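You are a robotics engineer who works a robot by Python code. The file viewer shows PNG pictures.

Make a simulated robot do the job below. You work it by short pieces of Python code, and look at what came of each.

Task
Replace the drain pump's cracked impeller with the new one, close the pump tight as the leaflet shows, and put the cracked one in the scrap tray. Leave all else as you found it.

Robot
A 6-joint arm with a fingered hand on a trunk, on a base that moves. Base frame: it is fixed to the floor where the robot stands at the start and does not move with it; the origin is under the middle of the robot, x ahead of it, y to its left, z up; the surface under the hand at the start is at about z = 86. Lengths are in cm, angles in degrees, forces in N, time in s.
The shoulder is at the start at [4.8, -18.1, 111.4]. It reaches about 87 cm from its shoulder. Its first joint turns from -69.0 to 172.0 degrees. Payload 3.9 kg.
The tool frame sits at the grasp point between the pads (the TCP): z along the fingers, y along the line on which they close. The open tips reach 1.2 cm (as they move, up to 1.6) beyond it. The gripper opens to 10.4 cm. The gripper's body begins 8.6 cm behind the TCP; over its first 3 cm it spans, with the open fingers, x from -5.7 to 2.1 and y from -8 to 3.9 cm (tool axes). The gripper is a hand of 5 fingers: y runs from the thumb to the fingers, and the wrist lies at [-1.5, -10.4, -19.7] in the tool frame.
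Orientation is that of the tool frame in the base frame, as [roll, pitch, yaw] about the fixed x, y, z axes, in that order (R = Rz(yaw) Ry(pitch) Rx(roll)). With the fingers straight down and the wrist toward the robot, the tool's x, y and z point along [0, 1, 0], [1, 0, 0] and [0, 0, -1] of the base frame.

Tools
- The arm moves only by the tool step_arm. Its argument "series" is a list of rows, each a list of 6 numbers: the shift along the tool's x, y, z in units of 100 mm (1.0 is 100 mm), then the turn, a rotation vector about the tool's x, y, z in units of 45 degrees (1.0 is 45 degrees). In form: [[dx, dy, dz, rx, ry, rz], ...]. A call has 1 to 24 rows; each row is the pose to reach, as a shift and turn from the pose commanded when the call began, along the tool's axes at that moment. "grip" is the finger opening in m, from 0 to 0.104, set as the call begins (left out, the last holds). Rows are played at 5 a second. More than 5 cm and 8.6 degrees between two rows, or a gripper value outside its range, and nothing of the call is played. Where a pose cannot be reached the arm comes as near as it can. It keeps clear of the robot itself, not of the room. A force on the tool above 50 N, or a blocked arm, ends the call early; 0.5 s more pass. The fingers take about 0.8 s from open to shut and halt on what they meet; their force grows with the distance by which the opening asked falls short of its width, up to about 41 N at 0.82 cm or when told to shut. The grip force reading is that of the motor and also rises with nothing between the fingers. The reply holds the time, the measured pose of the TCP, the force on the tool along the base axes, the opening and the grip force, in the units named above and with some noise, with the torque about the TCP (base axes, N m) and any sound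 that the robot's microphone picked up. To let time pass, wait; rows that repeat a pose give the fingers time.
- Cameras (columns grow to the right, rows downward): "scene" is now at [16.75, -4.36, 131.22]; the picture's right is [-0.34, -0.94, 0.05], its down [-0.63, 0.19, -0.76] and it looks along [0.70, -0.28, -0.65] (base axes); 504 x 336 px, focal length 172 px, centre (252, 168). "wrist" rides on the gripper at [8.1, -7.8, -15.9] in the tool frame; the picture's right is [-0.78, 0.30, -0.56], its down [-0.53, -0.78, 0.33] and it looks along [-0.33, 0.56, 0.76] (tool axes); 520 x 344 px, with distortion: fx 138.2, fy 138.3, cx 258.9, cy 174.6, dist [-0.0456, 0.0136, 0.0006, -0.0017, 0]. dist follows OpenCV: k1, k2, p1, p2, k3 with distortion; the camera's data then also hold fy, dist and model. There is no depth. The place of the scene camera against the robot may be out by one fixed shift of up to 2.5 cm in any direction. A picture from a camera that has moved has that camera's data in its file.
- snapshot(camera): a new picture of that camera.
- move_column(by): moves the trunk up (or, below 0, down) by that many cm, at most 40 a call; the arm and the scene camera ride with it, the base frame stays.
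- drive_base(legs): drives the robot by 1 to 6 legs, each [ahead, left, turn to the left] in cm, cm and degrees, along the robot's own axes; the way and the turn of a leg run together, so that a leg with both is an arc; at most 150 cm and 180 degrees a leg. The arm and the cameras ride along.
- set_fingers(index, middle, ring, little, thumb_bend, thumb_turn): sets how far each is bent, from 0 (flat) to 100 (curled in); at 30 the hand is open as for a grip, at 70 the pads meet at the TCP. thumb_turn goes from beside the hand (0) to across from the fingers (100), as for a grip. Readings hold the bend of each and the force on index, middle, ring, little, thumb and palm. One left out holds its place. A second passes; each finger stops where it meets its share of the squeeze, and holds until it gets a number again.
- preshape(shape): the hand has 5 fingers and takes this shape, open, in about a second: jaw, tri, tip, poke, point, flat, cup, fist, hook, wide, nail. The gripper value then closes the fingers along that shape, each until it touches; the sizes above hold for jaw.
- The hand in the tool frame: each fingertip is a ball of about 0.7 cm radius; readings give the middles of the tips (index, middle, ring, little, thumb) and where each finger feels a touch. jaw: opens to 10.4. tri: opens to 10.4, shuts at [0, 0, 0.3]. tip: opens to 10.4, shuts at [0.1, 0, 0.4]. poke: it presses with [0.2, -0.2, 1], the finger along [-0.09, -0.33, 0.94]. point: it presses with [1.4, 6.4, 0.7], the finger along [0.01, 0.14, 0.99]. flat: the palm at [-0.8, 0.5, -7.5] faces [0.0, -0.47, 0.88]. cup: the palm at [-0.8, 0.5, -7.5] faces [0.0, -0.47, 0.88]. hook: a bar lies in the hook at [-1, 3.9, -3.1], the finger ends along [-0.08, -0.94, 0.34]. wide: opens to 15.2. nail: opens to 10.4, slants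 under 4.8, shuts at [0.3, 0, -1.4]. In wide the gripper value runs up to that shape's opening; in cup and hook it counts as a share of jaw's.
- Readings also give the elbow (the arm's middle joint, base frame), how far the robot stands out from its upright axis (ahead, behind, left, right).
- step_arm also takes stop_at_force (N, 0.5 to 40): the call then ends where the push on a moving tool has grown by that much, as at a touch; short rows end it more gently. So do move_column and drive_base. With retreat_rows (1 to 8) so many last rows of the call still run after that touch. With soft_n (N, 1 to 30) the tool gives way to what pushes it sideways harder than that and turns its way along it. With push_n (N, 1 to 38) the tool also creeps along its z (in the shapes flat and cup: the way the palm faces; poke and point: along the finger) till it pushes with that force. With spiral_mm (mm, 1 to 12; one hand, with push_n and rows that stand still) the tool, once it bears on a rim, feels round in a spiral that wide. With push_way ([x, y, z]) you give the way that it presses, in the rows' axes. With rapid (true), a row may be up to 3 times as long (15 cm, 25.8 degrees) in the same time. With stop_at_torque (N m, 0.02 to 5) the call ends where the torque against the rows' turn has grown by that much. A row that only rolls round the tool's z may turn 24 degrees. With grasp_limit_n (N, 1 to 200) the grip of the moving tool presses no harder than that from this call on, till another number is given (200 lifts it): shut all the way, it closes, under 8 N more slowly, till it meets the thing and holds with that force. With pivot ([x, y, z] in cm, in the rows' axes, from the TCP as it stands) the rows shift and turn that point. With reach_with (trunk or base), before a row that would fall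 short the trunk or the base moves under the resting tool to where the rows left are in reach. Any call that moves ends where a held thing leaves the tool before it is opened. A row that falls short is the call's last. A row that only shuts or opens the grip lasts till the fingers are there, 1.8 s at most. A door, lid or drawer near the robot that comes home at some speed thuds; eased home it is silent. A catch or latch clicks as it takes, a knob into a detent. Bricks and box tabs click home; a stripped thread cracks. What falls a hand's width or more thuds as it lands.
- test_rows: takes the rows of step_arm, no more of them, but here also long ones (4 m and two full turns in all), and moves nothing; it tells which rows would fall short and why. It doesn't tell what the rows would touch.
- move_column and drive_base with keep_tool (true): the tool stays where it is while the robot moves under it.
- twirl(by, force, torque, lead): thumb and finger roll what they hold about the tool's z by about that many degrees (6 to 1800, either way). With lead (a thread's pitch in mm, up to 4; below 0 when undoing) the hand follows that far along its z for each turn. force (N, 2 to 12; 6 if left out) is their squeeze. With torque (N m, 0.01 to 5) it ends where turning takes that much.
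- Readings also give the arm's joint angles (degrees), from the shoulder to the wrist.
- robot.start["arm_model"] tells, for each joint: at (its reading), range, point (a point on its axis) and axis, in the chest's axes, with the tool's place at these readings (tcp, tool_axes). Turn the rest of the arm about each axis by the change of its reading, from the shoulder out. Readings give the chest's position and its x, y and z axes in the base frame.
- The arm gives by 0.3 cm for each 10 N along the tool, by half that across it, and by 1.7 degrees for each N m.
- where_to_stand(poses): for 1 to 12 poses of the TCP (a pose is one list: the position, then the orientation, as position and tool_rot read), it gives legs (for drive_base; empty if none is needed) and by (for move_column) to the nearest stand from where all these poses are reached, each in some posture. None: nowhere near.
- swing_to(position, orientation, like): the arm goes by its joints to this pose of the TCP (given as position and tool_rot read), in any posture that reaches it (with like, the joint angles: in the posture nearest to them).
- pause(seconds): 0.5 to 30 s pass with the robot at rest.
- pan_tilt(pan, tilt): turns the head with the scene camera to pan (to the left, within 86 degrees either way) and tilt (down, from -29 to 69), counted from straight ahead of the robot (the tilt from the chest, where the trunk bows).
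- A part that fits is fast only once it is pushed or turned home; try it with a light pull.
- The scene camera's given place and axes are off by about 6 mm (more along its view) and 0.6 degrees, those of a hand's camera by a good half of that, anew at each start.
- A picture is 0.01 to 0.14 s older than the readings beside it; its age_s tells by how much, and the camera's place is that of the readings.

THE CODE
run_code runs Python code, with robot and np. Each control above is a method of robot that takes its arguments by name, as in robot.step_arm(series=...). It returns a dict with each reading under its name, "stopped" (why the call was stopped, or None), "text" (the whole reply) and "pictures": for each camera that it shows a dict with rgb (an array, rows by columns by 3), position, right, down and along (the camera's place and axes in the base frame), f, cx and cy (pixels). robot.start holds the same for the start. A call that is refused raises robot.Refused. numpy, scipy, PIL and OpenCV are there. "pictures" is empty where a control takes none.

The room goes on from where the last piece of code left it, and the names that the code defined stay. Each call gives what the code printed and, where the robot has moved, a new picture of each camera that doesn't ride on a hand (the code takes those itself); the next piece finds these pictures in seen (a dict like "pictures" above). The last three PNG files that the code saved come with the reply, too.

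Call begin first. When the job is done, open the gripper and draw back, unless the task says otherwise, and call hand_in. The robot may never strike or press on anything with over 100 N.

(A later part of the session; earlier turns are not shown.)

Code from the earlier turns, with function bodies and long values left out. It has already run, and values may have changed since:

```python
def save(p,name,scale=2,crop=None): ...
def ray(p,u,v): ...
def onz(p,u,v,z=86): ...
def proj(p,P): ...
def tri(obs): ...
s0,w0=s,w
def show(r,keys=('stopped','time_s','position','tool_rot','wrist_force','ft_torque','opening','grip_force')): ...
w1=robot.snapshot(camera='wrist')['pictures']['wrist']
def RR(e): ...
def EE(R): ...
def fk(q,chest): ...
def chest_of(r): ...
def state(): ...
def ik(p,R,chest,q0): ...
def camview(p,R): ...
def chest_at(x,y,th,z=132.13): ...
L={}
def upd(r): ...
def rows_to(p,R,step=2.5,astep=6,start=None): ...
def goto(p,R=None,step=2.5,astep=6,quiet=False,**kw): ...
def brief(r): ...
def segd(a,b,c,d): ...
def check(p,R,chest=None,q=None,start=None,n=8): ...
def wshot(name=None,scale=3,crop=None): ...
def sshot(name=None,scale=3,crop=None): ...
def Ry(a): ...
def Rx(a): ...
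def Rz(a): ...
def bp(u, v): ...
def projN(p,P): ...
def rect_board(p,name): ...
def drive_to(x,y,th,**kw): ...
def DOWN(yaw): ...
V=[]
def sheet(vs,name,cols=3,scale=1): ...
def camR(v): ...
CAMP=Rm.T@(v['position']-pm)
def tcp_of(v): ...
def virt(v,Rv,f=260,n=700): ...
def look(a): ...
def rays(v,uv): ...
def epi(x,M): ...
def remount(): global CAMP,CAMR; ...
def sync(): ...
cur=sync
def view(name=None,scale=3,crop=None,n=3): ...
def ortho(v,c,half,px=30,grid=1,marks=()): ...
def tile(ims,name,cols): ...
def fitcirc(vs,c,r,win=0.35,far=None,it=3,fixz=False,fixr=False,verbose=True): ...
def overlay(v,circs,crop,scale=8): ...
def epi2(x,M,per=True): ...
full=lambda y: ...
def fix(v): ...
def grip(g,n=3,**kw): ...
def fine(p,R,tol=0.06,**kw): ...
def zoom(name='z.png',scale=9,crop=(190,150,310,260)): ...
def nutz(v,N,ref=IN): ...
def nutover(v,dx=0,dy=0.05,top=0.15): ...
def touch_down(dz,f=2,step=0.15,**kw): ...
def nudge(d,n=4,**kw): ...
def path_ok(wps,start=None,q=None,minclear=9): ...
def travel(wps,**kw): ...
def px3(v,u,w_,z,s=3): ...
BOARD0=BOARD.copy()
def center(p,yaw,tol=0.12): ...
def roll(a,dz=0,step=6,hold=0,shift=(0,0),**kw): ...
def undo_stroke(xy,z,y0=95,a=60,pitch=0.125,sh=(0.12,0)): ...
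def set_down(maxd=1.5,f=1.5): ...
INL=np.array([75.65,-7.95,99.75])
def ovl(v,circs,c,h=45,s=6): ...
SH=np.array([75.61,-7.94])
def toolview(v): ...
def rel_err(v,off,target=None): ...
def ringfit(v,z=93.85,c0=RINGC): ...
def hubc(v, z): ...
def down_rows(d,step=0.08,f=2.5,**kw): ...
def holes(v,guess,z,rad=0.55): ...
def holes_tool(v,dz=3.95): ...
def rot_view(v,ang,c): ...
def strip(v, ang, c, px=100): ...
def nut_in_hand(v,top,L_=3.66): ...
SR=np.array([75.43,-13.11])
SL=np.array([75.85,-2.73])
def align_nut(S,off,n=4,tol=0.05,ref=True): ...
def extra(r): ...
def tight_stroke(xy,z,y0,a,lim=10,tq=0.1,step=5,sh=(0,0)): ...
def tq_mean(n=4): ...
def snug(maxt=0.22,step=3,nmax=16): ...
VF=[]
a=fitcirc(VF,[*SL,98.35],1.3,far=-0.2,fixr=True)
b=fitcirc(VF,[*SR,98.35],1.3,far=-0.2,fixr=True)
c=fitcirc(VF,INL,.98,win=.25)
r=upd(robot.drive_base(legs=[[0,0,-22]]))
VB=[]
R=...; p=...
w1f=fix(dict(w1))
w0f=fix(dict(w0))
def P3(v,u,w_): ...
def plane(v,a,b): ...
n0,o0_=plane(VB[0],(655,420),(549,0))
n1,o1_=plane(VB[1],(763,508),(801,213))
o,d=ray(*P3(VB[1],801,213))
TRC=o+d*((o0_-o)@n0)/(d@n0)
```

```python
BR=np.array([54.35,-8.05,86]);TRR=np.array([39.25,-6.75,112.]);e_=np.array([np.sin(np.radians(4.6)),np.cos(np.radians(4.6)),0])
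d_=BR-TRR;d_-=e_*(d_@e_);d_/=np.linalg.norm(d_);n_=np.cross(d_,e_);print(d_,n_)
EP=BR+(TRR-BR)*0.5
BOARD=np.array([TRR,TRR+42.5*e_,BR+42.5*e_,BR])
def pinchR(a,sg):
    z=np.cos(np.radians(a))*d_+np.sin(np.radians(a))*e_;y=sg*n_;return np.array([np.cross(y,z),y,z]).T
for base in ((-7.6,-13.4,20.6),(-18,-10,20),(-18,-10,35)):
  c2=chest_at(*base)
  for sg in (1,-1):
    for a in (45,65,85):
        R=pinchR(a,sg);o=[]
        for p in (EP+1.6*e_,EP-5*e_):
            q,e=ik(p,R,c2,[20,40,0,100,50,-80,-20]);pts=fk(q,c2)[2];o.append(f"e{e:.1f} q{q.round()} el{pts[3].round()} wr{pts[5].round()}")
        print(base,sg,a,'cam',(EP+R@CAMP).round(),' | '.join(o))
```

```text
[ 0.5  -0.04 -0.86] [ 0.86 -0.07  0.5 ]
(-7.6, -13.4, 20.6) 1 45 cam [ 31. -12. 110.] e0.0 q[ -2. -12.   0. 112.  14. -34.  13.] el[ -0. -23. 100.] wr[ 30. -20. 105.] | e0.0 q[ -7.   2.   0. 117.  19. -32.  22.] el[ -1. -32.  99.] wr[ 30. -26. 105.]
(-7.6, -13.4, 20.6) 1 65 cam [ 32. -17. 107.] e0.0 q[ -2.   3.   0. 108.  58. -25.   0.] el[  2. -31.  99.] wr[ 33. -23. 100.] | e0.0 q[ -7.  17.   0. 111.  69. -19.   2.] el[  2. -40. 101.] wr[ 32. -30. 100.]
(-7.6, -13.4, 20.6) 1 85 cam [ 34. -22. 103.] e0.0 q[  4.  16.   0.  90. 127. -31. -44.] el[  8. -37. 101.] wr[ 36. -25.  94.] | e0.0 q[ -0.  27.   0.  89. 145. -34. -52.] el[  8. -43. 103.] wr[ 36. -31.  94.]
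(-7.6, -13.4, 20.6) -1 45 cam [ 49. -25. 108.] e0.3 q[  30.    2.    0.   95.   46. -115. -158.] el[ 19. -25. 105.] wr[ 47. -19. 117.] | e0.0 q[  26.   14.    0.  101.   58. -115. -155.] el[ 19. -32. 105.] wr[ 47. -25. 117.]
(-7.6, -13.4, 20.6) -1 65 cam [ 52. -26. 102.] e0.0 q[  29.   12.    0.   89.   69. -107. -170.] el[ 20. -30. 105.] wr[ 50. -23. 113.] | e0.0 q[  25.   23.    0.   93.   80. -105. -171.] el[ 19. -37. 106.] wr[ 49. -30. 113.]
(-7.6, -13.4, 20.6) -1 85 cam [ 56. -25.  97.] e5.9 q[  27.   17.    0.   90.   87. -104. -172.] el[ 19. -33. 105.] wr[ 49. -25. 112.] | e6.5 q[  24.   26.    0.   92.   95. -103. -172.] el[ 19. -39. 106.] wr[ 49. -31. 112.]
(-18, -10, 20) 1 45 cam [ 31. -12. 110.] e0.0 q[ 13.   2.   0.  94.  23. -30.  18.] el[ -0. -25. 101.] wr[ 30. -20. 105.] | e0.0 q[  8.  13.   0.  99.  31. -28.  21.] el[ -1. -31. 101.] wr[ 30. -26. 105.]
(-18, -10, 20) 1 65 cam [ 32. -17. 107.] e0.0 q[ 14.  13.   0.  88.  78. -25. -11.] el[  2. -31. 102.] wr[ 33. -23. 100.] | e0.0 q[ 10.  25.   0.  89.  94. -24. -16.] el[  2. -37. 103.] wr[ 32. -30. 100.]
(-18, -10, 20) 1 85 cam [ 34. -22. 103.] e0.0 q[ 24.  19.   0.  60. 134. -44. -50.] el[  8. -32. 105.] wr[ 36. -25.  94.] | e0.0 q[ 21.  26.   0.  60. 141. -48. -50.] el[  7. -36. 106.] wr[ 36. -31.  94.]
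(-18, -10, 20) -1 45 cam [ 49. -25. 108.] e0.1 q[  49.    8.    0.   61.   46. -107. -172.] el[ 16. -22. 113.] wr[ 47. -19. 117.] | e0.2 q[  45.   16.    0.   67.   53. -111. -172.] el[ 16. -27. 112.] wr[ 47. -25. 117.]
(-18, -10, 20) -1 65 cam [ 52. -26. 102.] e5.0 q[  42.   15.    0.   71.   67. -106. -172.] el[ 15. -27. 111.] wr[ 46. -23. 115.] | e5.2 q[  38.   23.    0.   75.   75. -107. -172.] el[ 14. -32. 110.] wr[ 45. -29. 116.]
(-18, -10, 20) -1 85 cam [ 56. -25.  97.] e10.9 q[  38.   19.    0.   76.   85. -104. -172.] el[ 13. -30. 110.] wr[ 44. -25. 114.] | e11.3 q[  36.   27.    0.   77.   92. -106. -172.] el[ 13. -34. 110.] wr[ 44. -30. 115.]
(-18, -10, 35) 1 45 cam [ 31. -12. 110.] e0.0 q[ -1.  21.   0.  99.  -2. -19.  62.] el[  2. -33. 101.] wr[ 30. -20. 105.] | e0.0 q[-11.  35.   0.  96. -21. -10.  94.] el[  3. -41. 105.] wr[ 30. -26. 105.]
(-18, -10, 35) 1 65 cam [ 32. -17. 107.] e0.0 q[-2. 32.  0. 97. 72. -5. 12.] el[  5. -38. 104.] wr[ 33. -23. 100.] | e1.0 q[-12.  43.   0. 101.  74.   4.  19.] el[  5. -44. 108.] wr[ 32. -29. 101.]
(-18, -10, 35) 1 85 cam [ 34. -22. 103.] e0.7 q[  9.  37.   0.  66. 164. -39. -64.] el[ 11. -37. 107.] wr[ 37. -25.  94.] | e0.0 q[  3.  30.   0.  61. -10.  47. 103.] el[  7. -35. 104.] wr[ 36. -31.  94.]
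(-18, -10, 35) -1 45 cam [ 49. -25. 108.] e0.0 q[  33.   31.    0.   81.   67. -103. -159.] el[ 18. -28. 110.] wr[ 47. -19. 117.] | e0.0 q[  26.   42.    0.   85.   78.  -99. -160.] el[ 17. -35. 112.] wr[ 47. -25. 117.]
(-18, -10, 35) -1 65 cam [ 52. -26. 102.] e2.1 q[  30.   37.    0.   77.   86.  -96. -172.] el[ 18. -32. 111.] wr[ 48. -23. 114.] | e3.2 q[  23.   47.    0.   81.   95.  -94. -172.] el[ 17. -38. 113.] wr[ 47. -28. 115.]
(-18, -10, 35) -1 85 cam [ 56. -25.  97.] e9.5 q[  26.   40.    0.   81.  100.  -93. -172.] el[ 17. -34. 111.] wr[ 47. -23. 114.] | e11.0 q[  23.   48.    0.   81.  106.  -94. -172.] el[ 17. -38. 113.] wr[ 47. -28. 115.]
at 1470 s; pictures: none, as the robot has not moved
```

```python
drive_to(-18,-11,20)
RB=pinchR(65,1); pre=EP-9*e_
wps=[([42,-27,106],DOWN(150)),([44,-24,103],RB),(pre,RB)]
st=cur();q=L['r']['joint angles']
for p,R in wps:
    q=check(p,R,q=q,start=st,n=4); st=(np.array(p,float),R)
grip(3.5,n=2)
travel(wps,step=1.5,astep=5)
v=view('w.png')
```

```text
t 1471.7 P [37.48, -26.24, 108.05] [-179.9, 0.1, 179.2] F [-0.4, -0.6, 0.1] T [0.02, 0.02, 0.0] op 4.05 gf 0.0 ff [0.0, 0.0, 0.0, 0.0, 0.0, 0.1] | stop: None | 
[-18.26, -11.09, 19.9]
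[ 38.6 -26.4 107.4] [  33.   39.    0.   98.   74. -104.  -42.] err 0.0 elbow [ 11. -42. 112.] wrist [ 39. -37. 127.] clear 20
[ 39.8 -26.6 106.9] [  32.   39.    0.   98.   70. -100.  -37.] err 0.0 elbow [ 11. -42. 112.] wrist [ 38. -37. 127.] clear 20
[ 40.9 -26.8 106.5] [ 31.  39.   0.  98.  66. -97. -32.] err 0.0 elbow [ 11. -42. 112.] wrist [ 38. -37. 126.] clear 21
[ 42. -27. 106.] [ 31.  37.   0.  98.  61. -94. -27.] err 0.0 elbow [ 10. -41. 111.] wrist [ 38. -37. 126.] clear 21
[ 42.5 -26.2 105.2] [ 22.  46.   0.  98.  76. -73. -18.] err 0.0 elbow [  7. -47. 112.] wrist [ 37. -41. 121.] clear 21
[ 43.  -25.5 104.5] [ 12.  51.   0.  97.  90. -51. -14.] err 0.0 elbow [  4. -50. 113.] wrist [ 35. -43. 116.] clear 21
[ 43.5 -24.8 103.8] [  5.  51.   0.  96. 105. -33. -16.] err 0.0 elbow [  2. -51. 112.] wrist [ 33. -43. 110.] clear 20
[ 44. -24. 103.] [  2.  48.   0.  92. 132. -21. -32.] err 0.0 elbow [  0. -50. 110.] wrist [ 30. -41. 104.] clear 20
[ 44.5 -22.1 102. ] [  4.  43.   0.  92. 122. -21. -26.] err 0.0 elbow [  1. -48. 108.] wrist [ 31. -40. 103.] clear 19
[ 45.  -20.2 101. ] [  6.  38.   0.  91. 114. -22. -23.] err 0.0 elbow [  1. -45. 107.] wrist [ 31. -38. 102.] clear 18
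[ 45.6 -18.3 100. ] [  8.  34.   0.  89. 109. -23. -22.] err 0.0 elbow [  1. -43. 105.] wrist [ 32. -36. 101.] clear 18
[ 46.1 -16.4  99. ] [ 10.  30.   0.  87. 105. -24. -22.] err 0.0 elbow [  2. -41. 104.] wrist [ 32. -34. 100.] clear 18
path: err 0.00 clear 18 [ 10.  30.   0.  87. 105. -24. -22.]
t 1480.8 P [46.03, -16.3, 99.03] [125.5, -51.4, 133.1] F [-0.6, -1.1, 0.3] T [-0.02, -0.01, 0.01] op 3.37 gf 0.1 ff [0.1, 0.1, 0.0, 0.0, 0.0, 0.0] | stop: None | joints allow a turn about the tool's z of: [0.0, 0.0]
at 1481 s; pictures: scene, w.png
```

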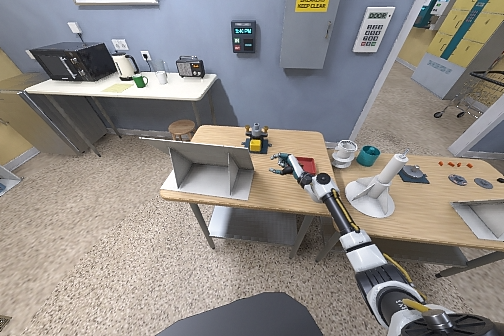

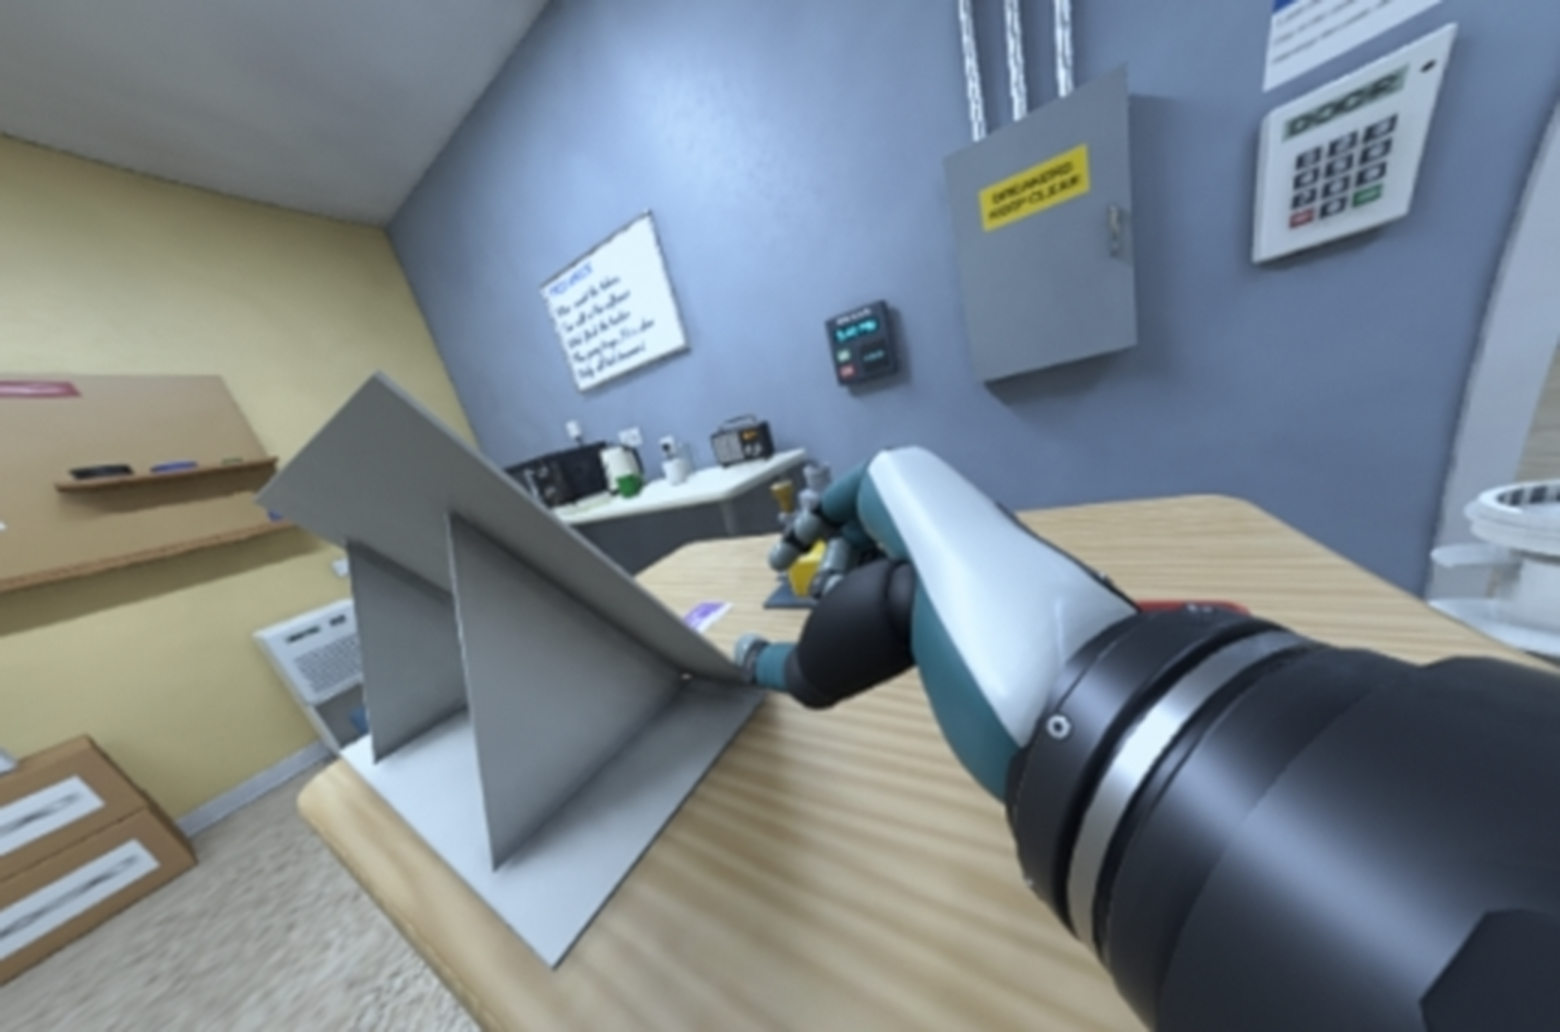

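```python
n2,o2_=plane(v,(380,373),(735,670))
A=np.array([n0,n1,n2]);b=np.array([n0@o0_,n1@o1_,n2@o2_])
E99=np.linalg.lstsq(A[:,:2],b-A[:,2]*99,rcond=None)[0];print(E99,EP,A[:,:2]@E99+A[:,2]*99-b, 'rear',px3(v,555,966,86))
EP=np.r_[E99,99]
r=goto(EP-2.5*e_,RB,step=1,stop_at_force=3)
r=goto(EP+1.2*e_-0.1*n_,RB,step=0.5,stop_at_force=2.5)
v=view('w.png',6,(150,110,380,290))
```

```text
[46.73 -7.21] [46.8 -7.4 99. ] [ 0.06 -0.08 -0.02] rear [35.21 -6.1  86.  ]
t 1483.9 P [46.42, -9.69, 98.79] [126.2, -51.5, 132.6] F [-1.2, 0.7, -1.0] T [0.04, -0.01, 0.04] op 3.37 gf 0.1 ff [0.0, 0.0, 0.1, 0.1, 0.0, 0.1] | stop: None | joints allow a turn about the tool's z of: [0.0, 0.0]
t 1485.9 P [46.63, -5.85, 98.89] [126.4, -51.5, 132.3] F [-0.6, -0.9, 0.5] T [0.0, 0.0, 0.0] op 3.37 gf 0.0 ff [0.1, 0.0, 0.0, 0.1, 0.0, 0.0] | stop: None | joints allow a turn about the tool's z of: [0.0, 0.0]
at 1486 s; pictures: scene, w.png
```

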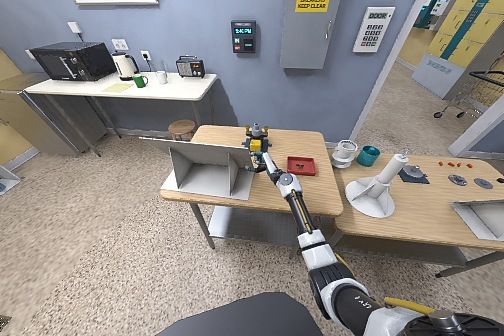

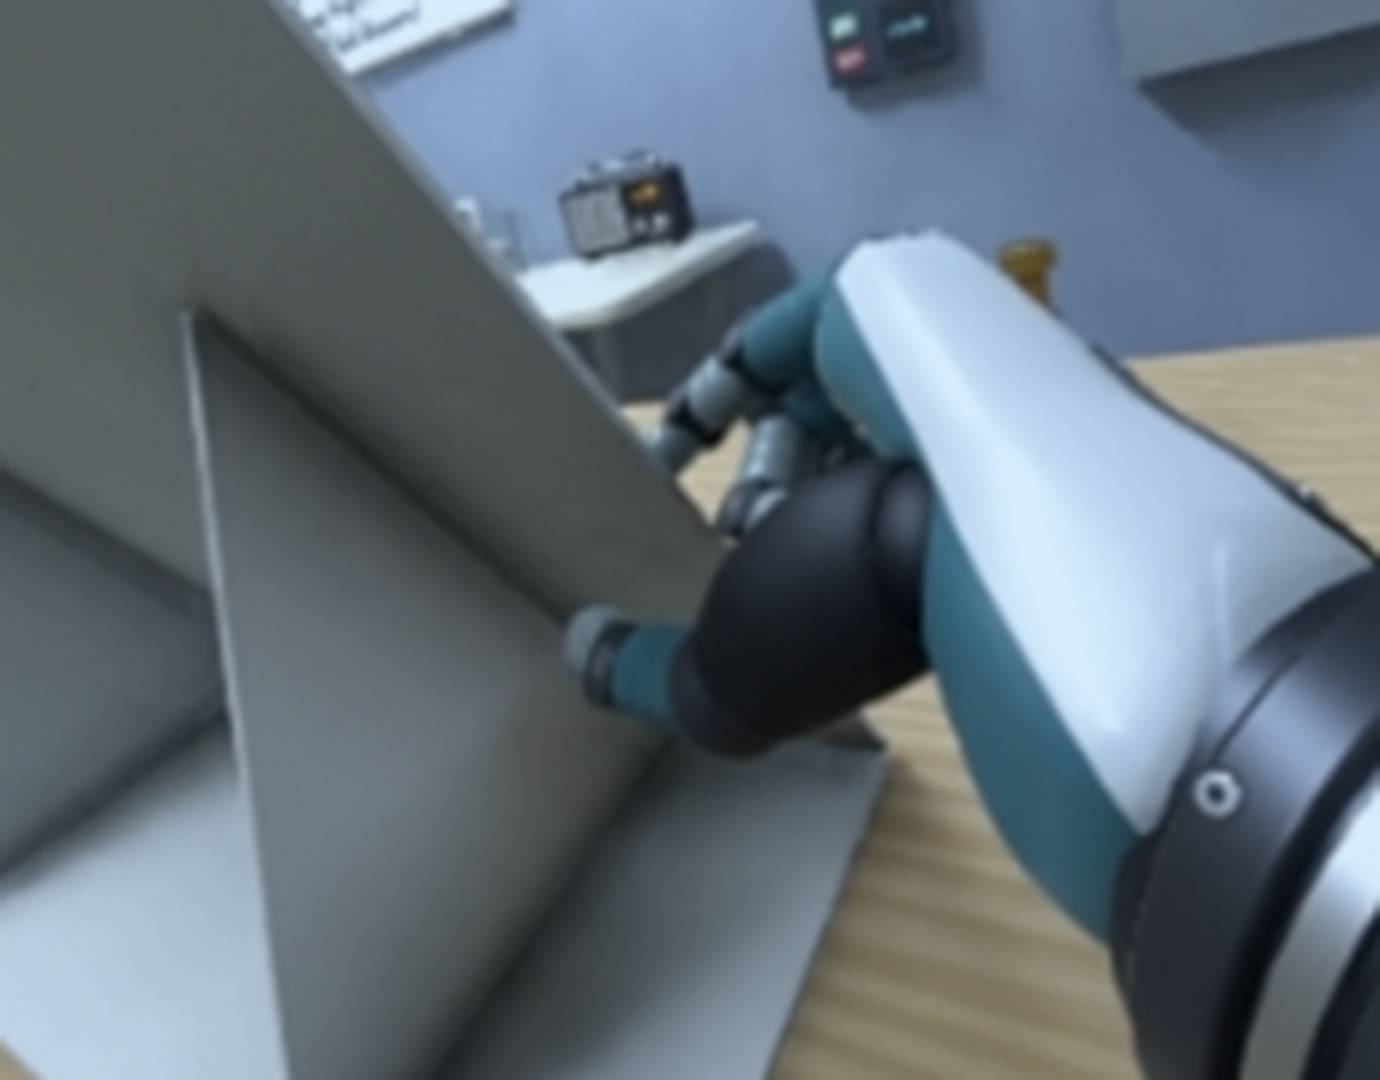

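```python
grip(1.5,n=2)
r=grip(0,n=8,grasp_limit_n=7); brief(r)
if r['finger forces'][0]>1 and r['finger forces'][4]>1:
    p,R=cur(); r=goto(p+[1.0,-2.65,0],Rz(1.5)@R,step=0.25,stop_at_force=8)
v=view('w.png')
```

```text
t 1490.0 P [46.66, -5.89, 98.91] [126.2, -51.6, 132.5] F [0.1, -0.6, -0.4] T [0.02, 0.0, -0.03] op 0.0 gf 6.9 ff [6.4, 0.1, 0.0, 0.0, 6.1, 0.1] | stop: None | mean force: [0.21, 0.1, 0.1] / touch: [[0.18, 0.11, 0.44], -, -, -, [-0.01, -0.18, 0.31]] / joints allow a turn about the tool's z of: [0.0, 0.0]
t 1492.8 P [47.73, -8.61, 98.82] [125.6, -51.5, 134.5] F [-0.5, 1.2, 1.0] T [0.01, -0.02, 0.02] op 0.0 gf 7.2 ff [6.2, 0.0, 0.0, 0.1, 6.5, 0.1] | stop: None | touch: [[0.27, 0.19, 0.37], -, -, -, [0.0, -0.25, 0.29]] / joints allow a turn about the tool's z of: [0.0, 0.0]
at 1493 s; pictures: scene, w.png
```

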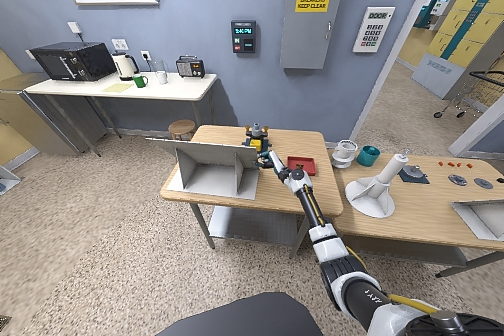

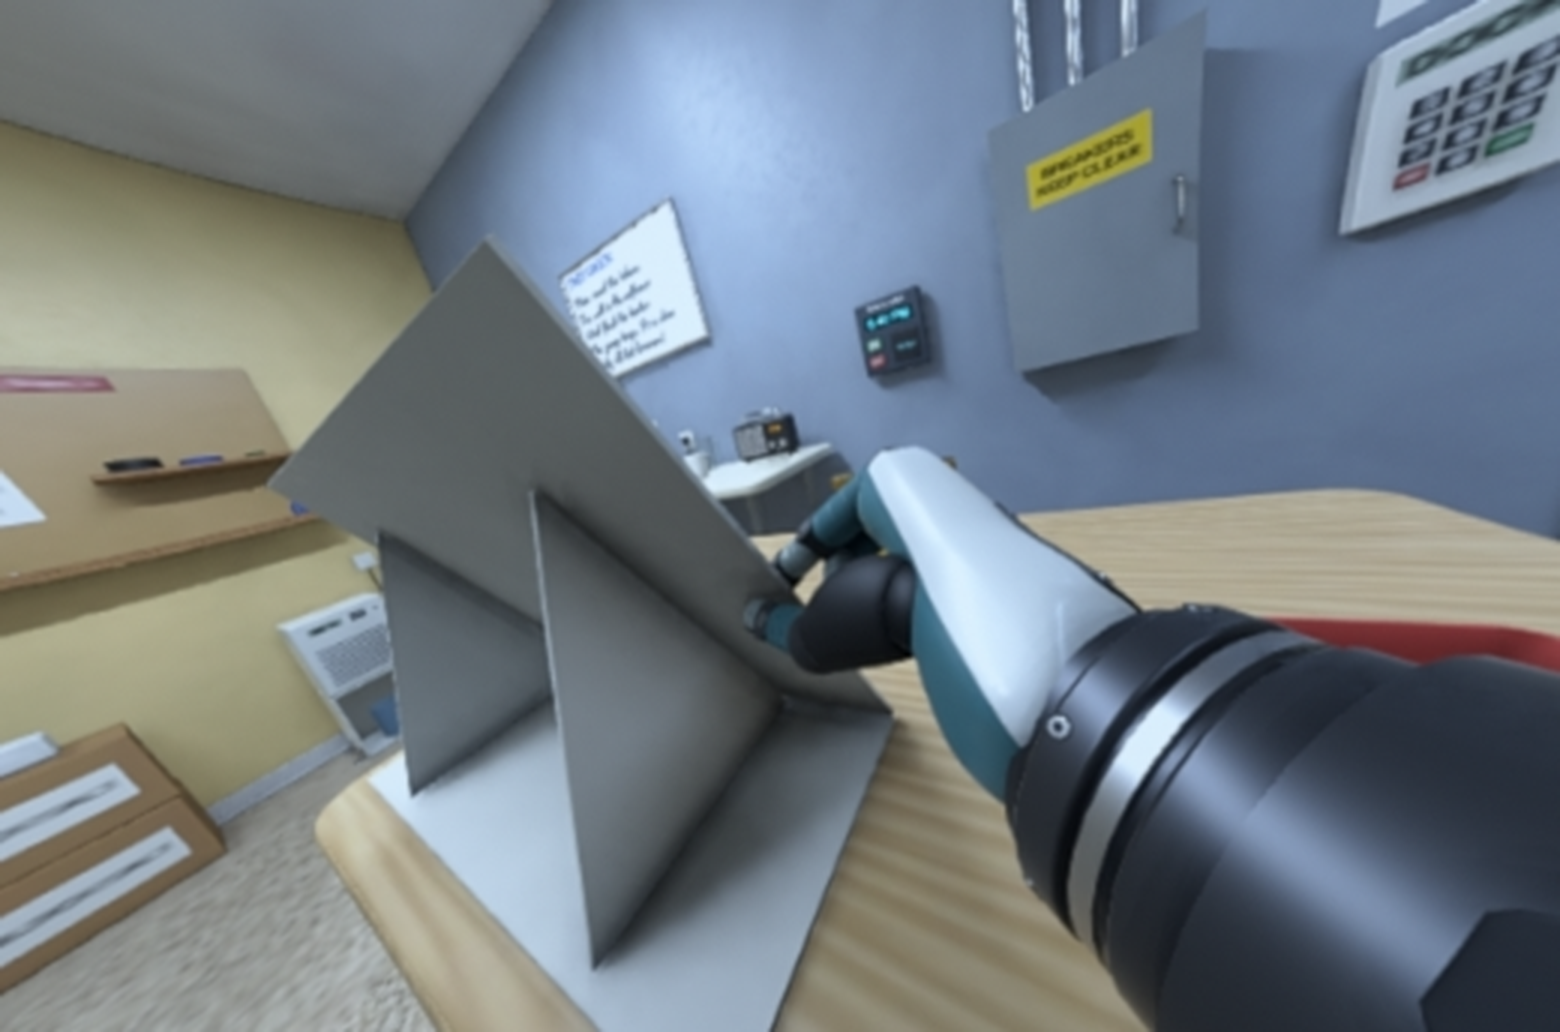

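```python
grip(3.5,n=4)
p,R=cur(); r=goto(p-10*e_,R,step=1,stop_at_force=3)
BOARD=BOARD0.copy()
travel([([44,-26,103],RB),([42,-28,106],DOWN(150)),([40,-29,108],DOWN(175))],step=1.5,astep=5)
v=view('w.png')
print('front/rear corners should project at',proj(v,[55.3,-10.35,86])*3+1,proj(v,[36.4,-9.5,86])*3+1)
s=sshot('s.png',6,(120,100,360,260))
```

```text
t 1499.1 P [46.79, -18.68, 98.99] [125.6, -51.5, 134.5] F [0.3, 0.2, -0.2] T [0.02, 0.0, -0.01] op 3.61 gf 0.1 ff [0.0, 0.0, 0.0, 0.1, 0.0, 0.0] | stop: None | joints allow a turn about the tool's z of: [0.0, -50.0]
path: err 0.00 clear 17 [  37.   41.    0.   91.   76. -106.  -49.]
t 1507.4 P [40.15, -29.05, 107.98] [179.9, 0.1, 175.0] F [0.0, -0.2, 0.2] T [0.0, 0.06, -0.01] op 3.61 gf 0.1 ff [0.1, 0.0, 0.1, 0.1, 0.1, 0.1] | stop: None | joints allow a turn about the tool's z of: [140.0, -10.0]
front/rear corners should project at [809.85 544.63] [677.45 460.66]
at 1507 s; pictures: scene, w.png, s.png
```

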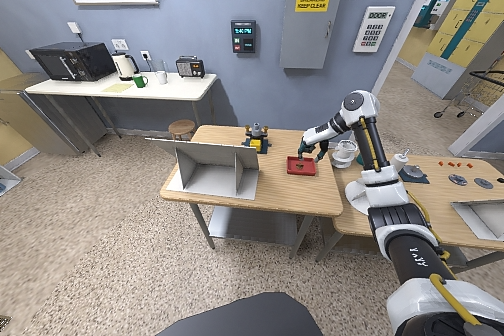

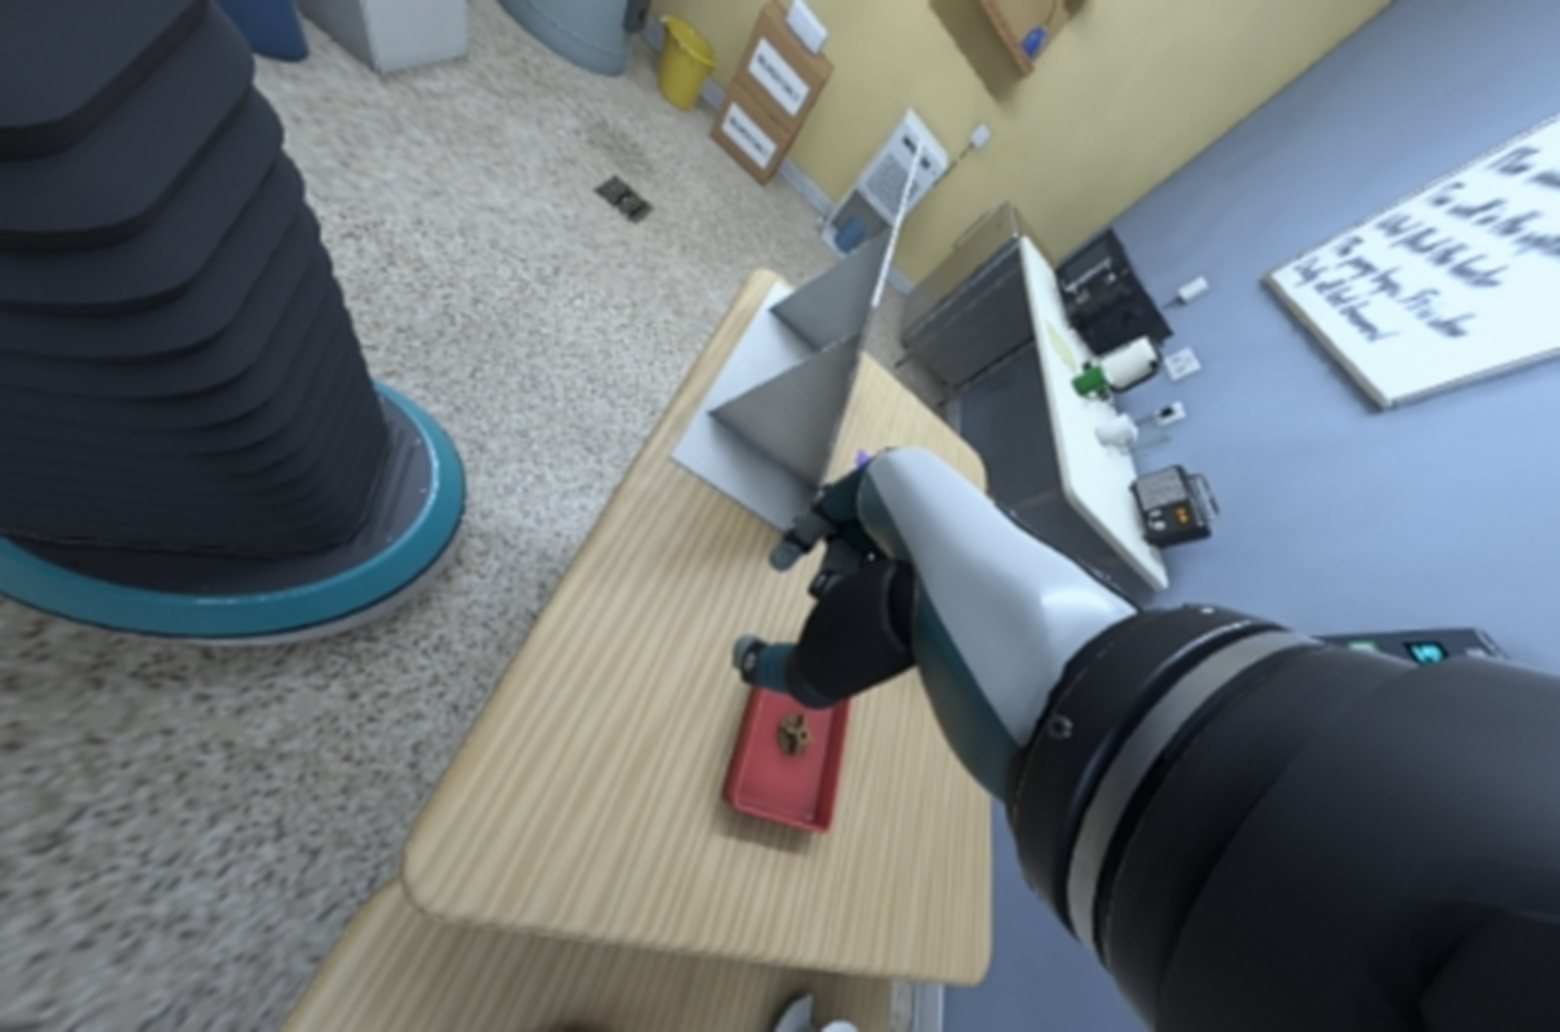

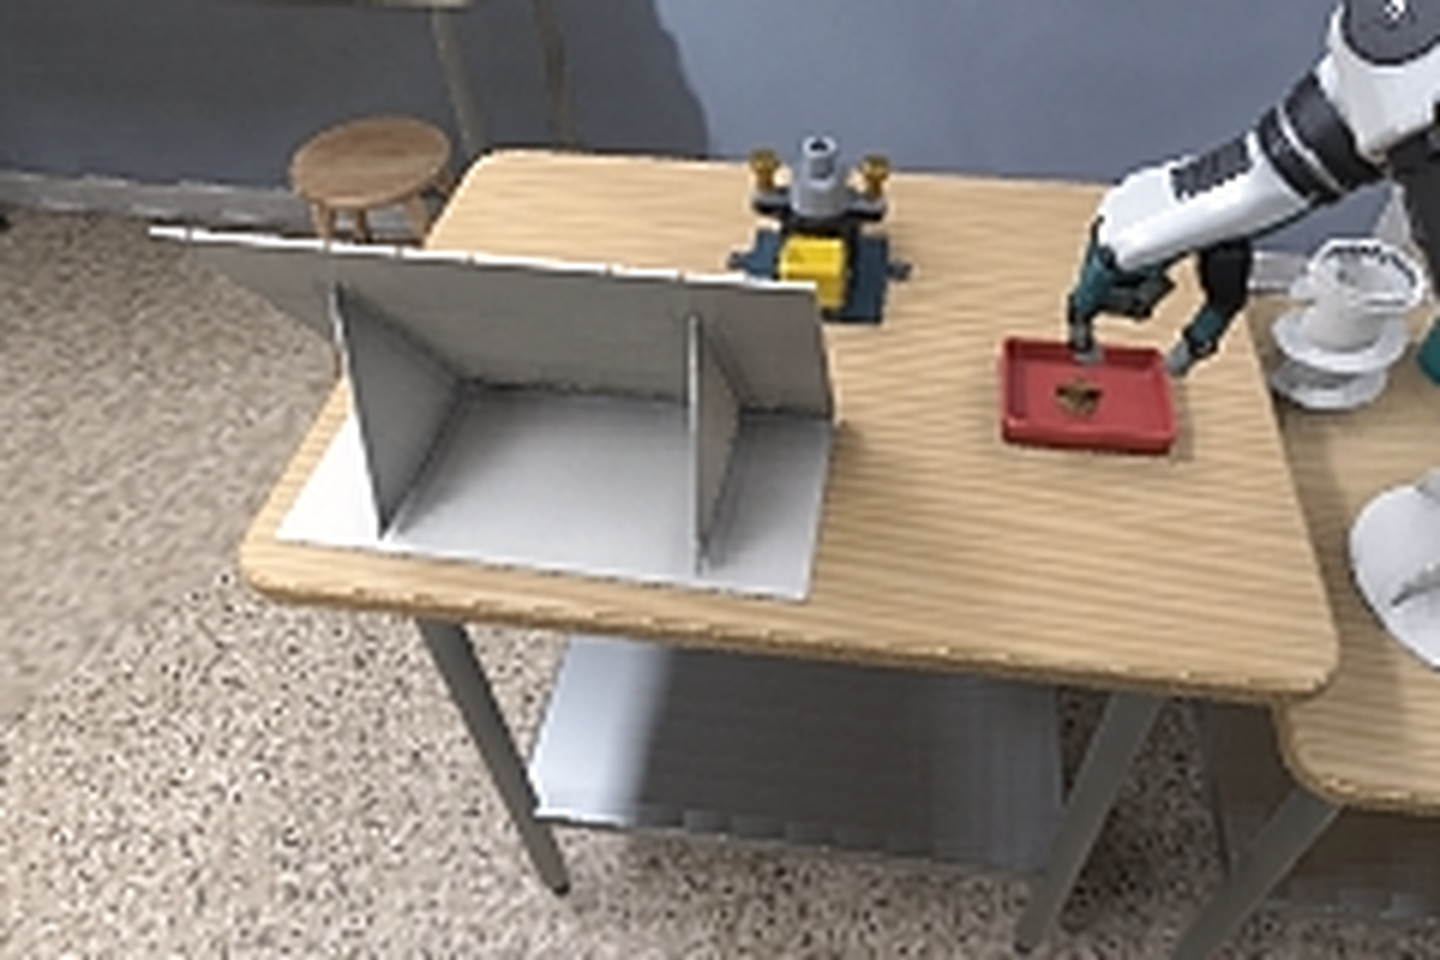

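```python
travel([([35,-33,110],DOWN(150))],step=1.5)
r=grip(10.4,n=5,grasp_limit_n=200); brief(r)
print(px3(v,671,458,86))
```

```text
path: err 0.00 clear 22 [  8.  76.   0. 114.  91. -67. -17.]
t 1508.9 P [34.99, -33.05, 110.09] [180.0, 0.2, 149.7] F [-0.4, -0.1, -0.4] T [0.01, -0.03, 0.03] op 3.61 gf 0.0 ff [0.1, 0.0, 0.0, 0.0, 0.0, 0.1] | stop: None | joints allow a turn about the tool's z of: [0.0, -40.0]
t 1511.6 P [35.09, -33.18, 110.11] [-180.0, 0.1, 149.9] F [0.2, -0.6, -0.9] T [-0.02, 0.01, 0.03] op 9.99 gf 0.2 ff [0.0, 0.1, 0.1, 0.0, 0.0, 0.0] | stop: None | mean force: [-0.02, 0.05, -0.04] / joints allow a turn about the tool's z of: [0.0, -40.0]
[35.66 -9.63 86.  ]
at 1512 s; pictures: scene
```

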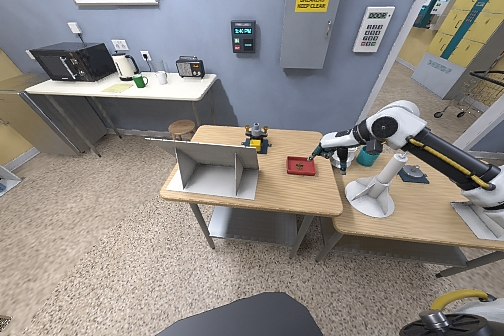

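Request:
hand_in()

```text
Handed in.
```

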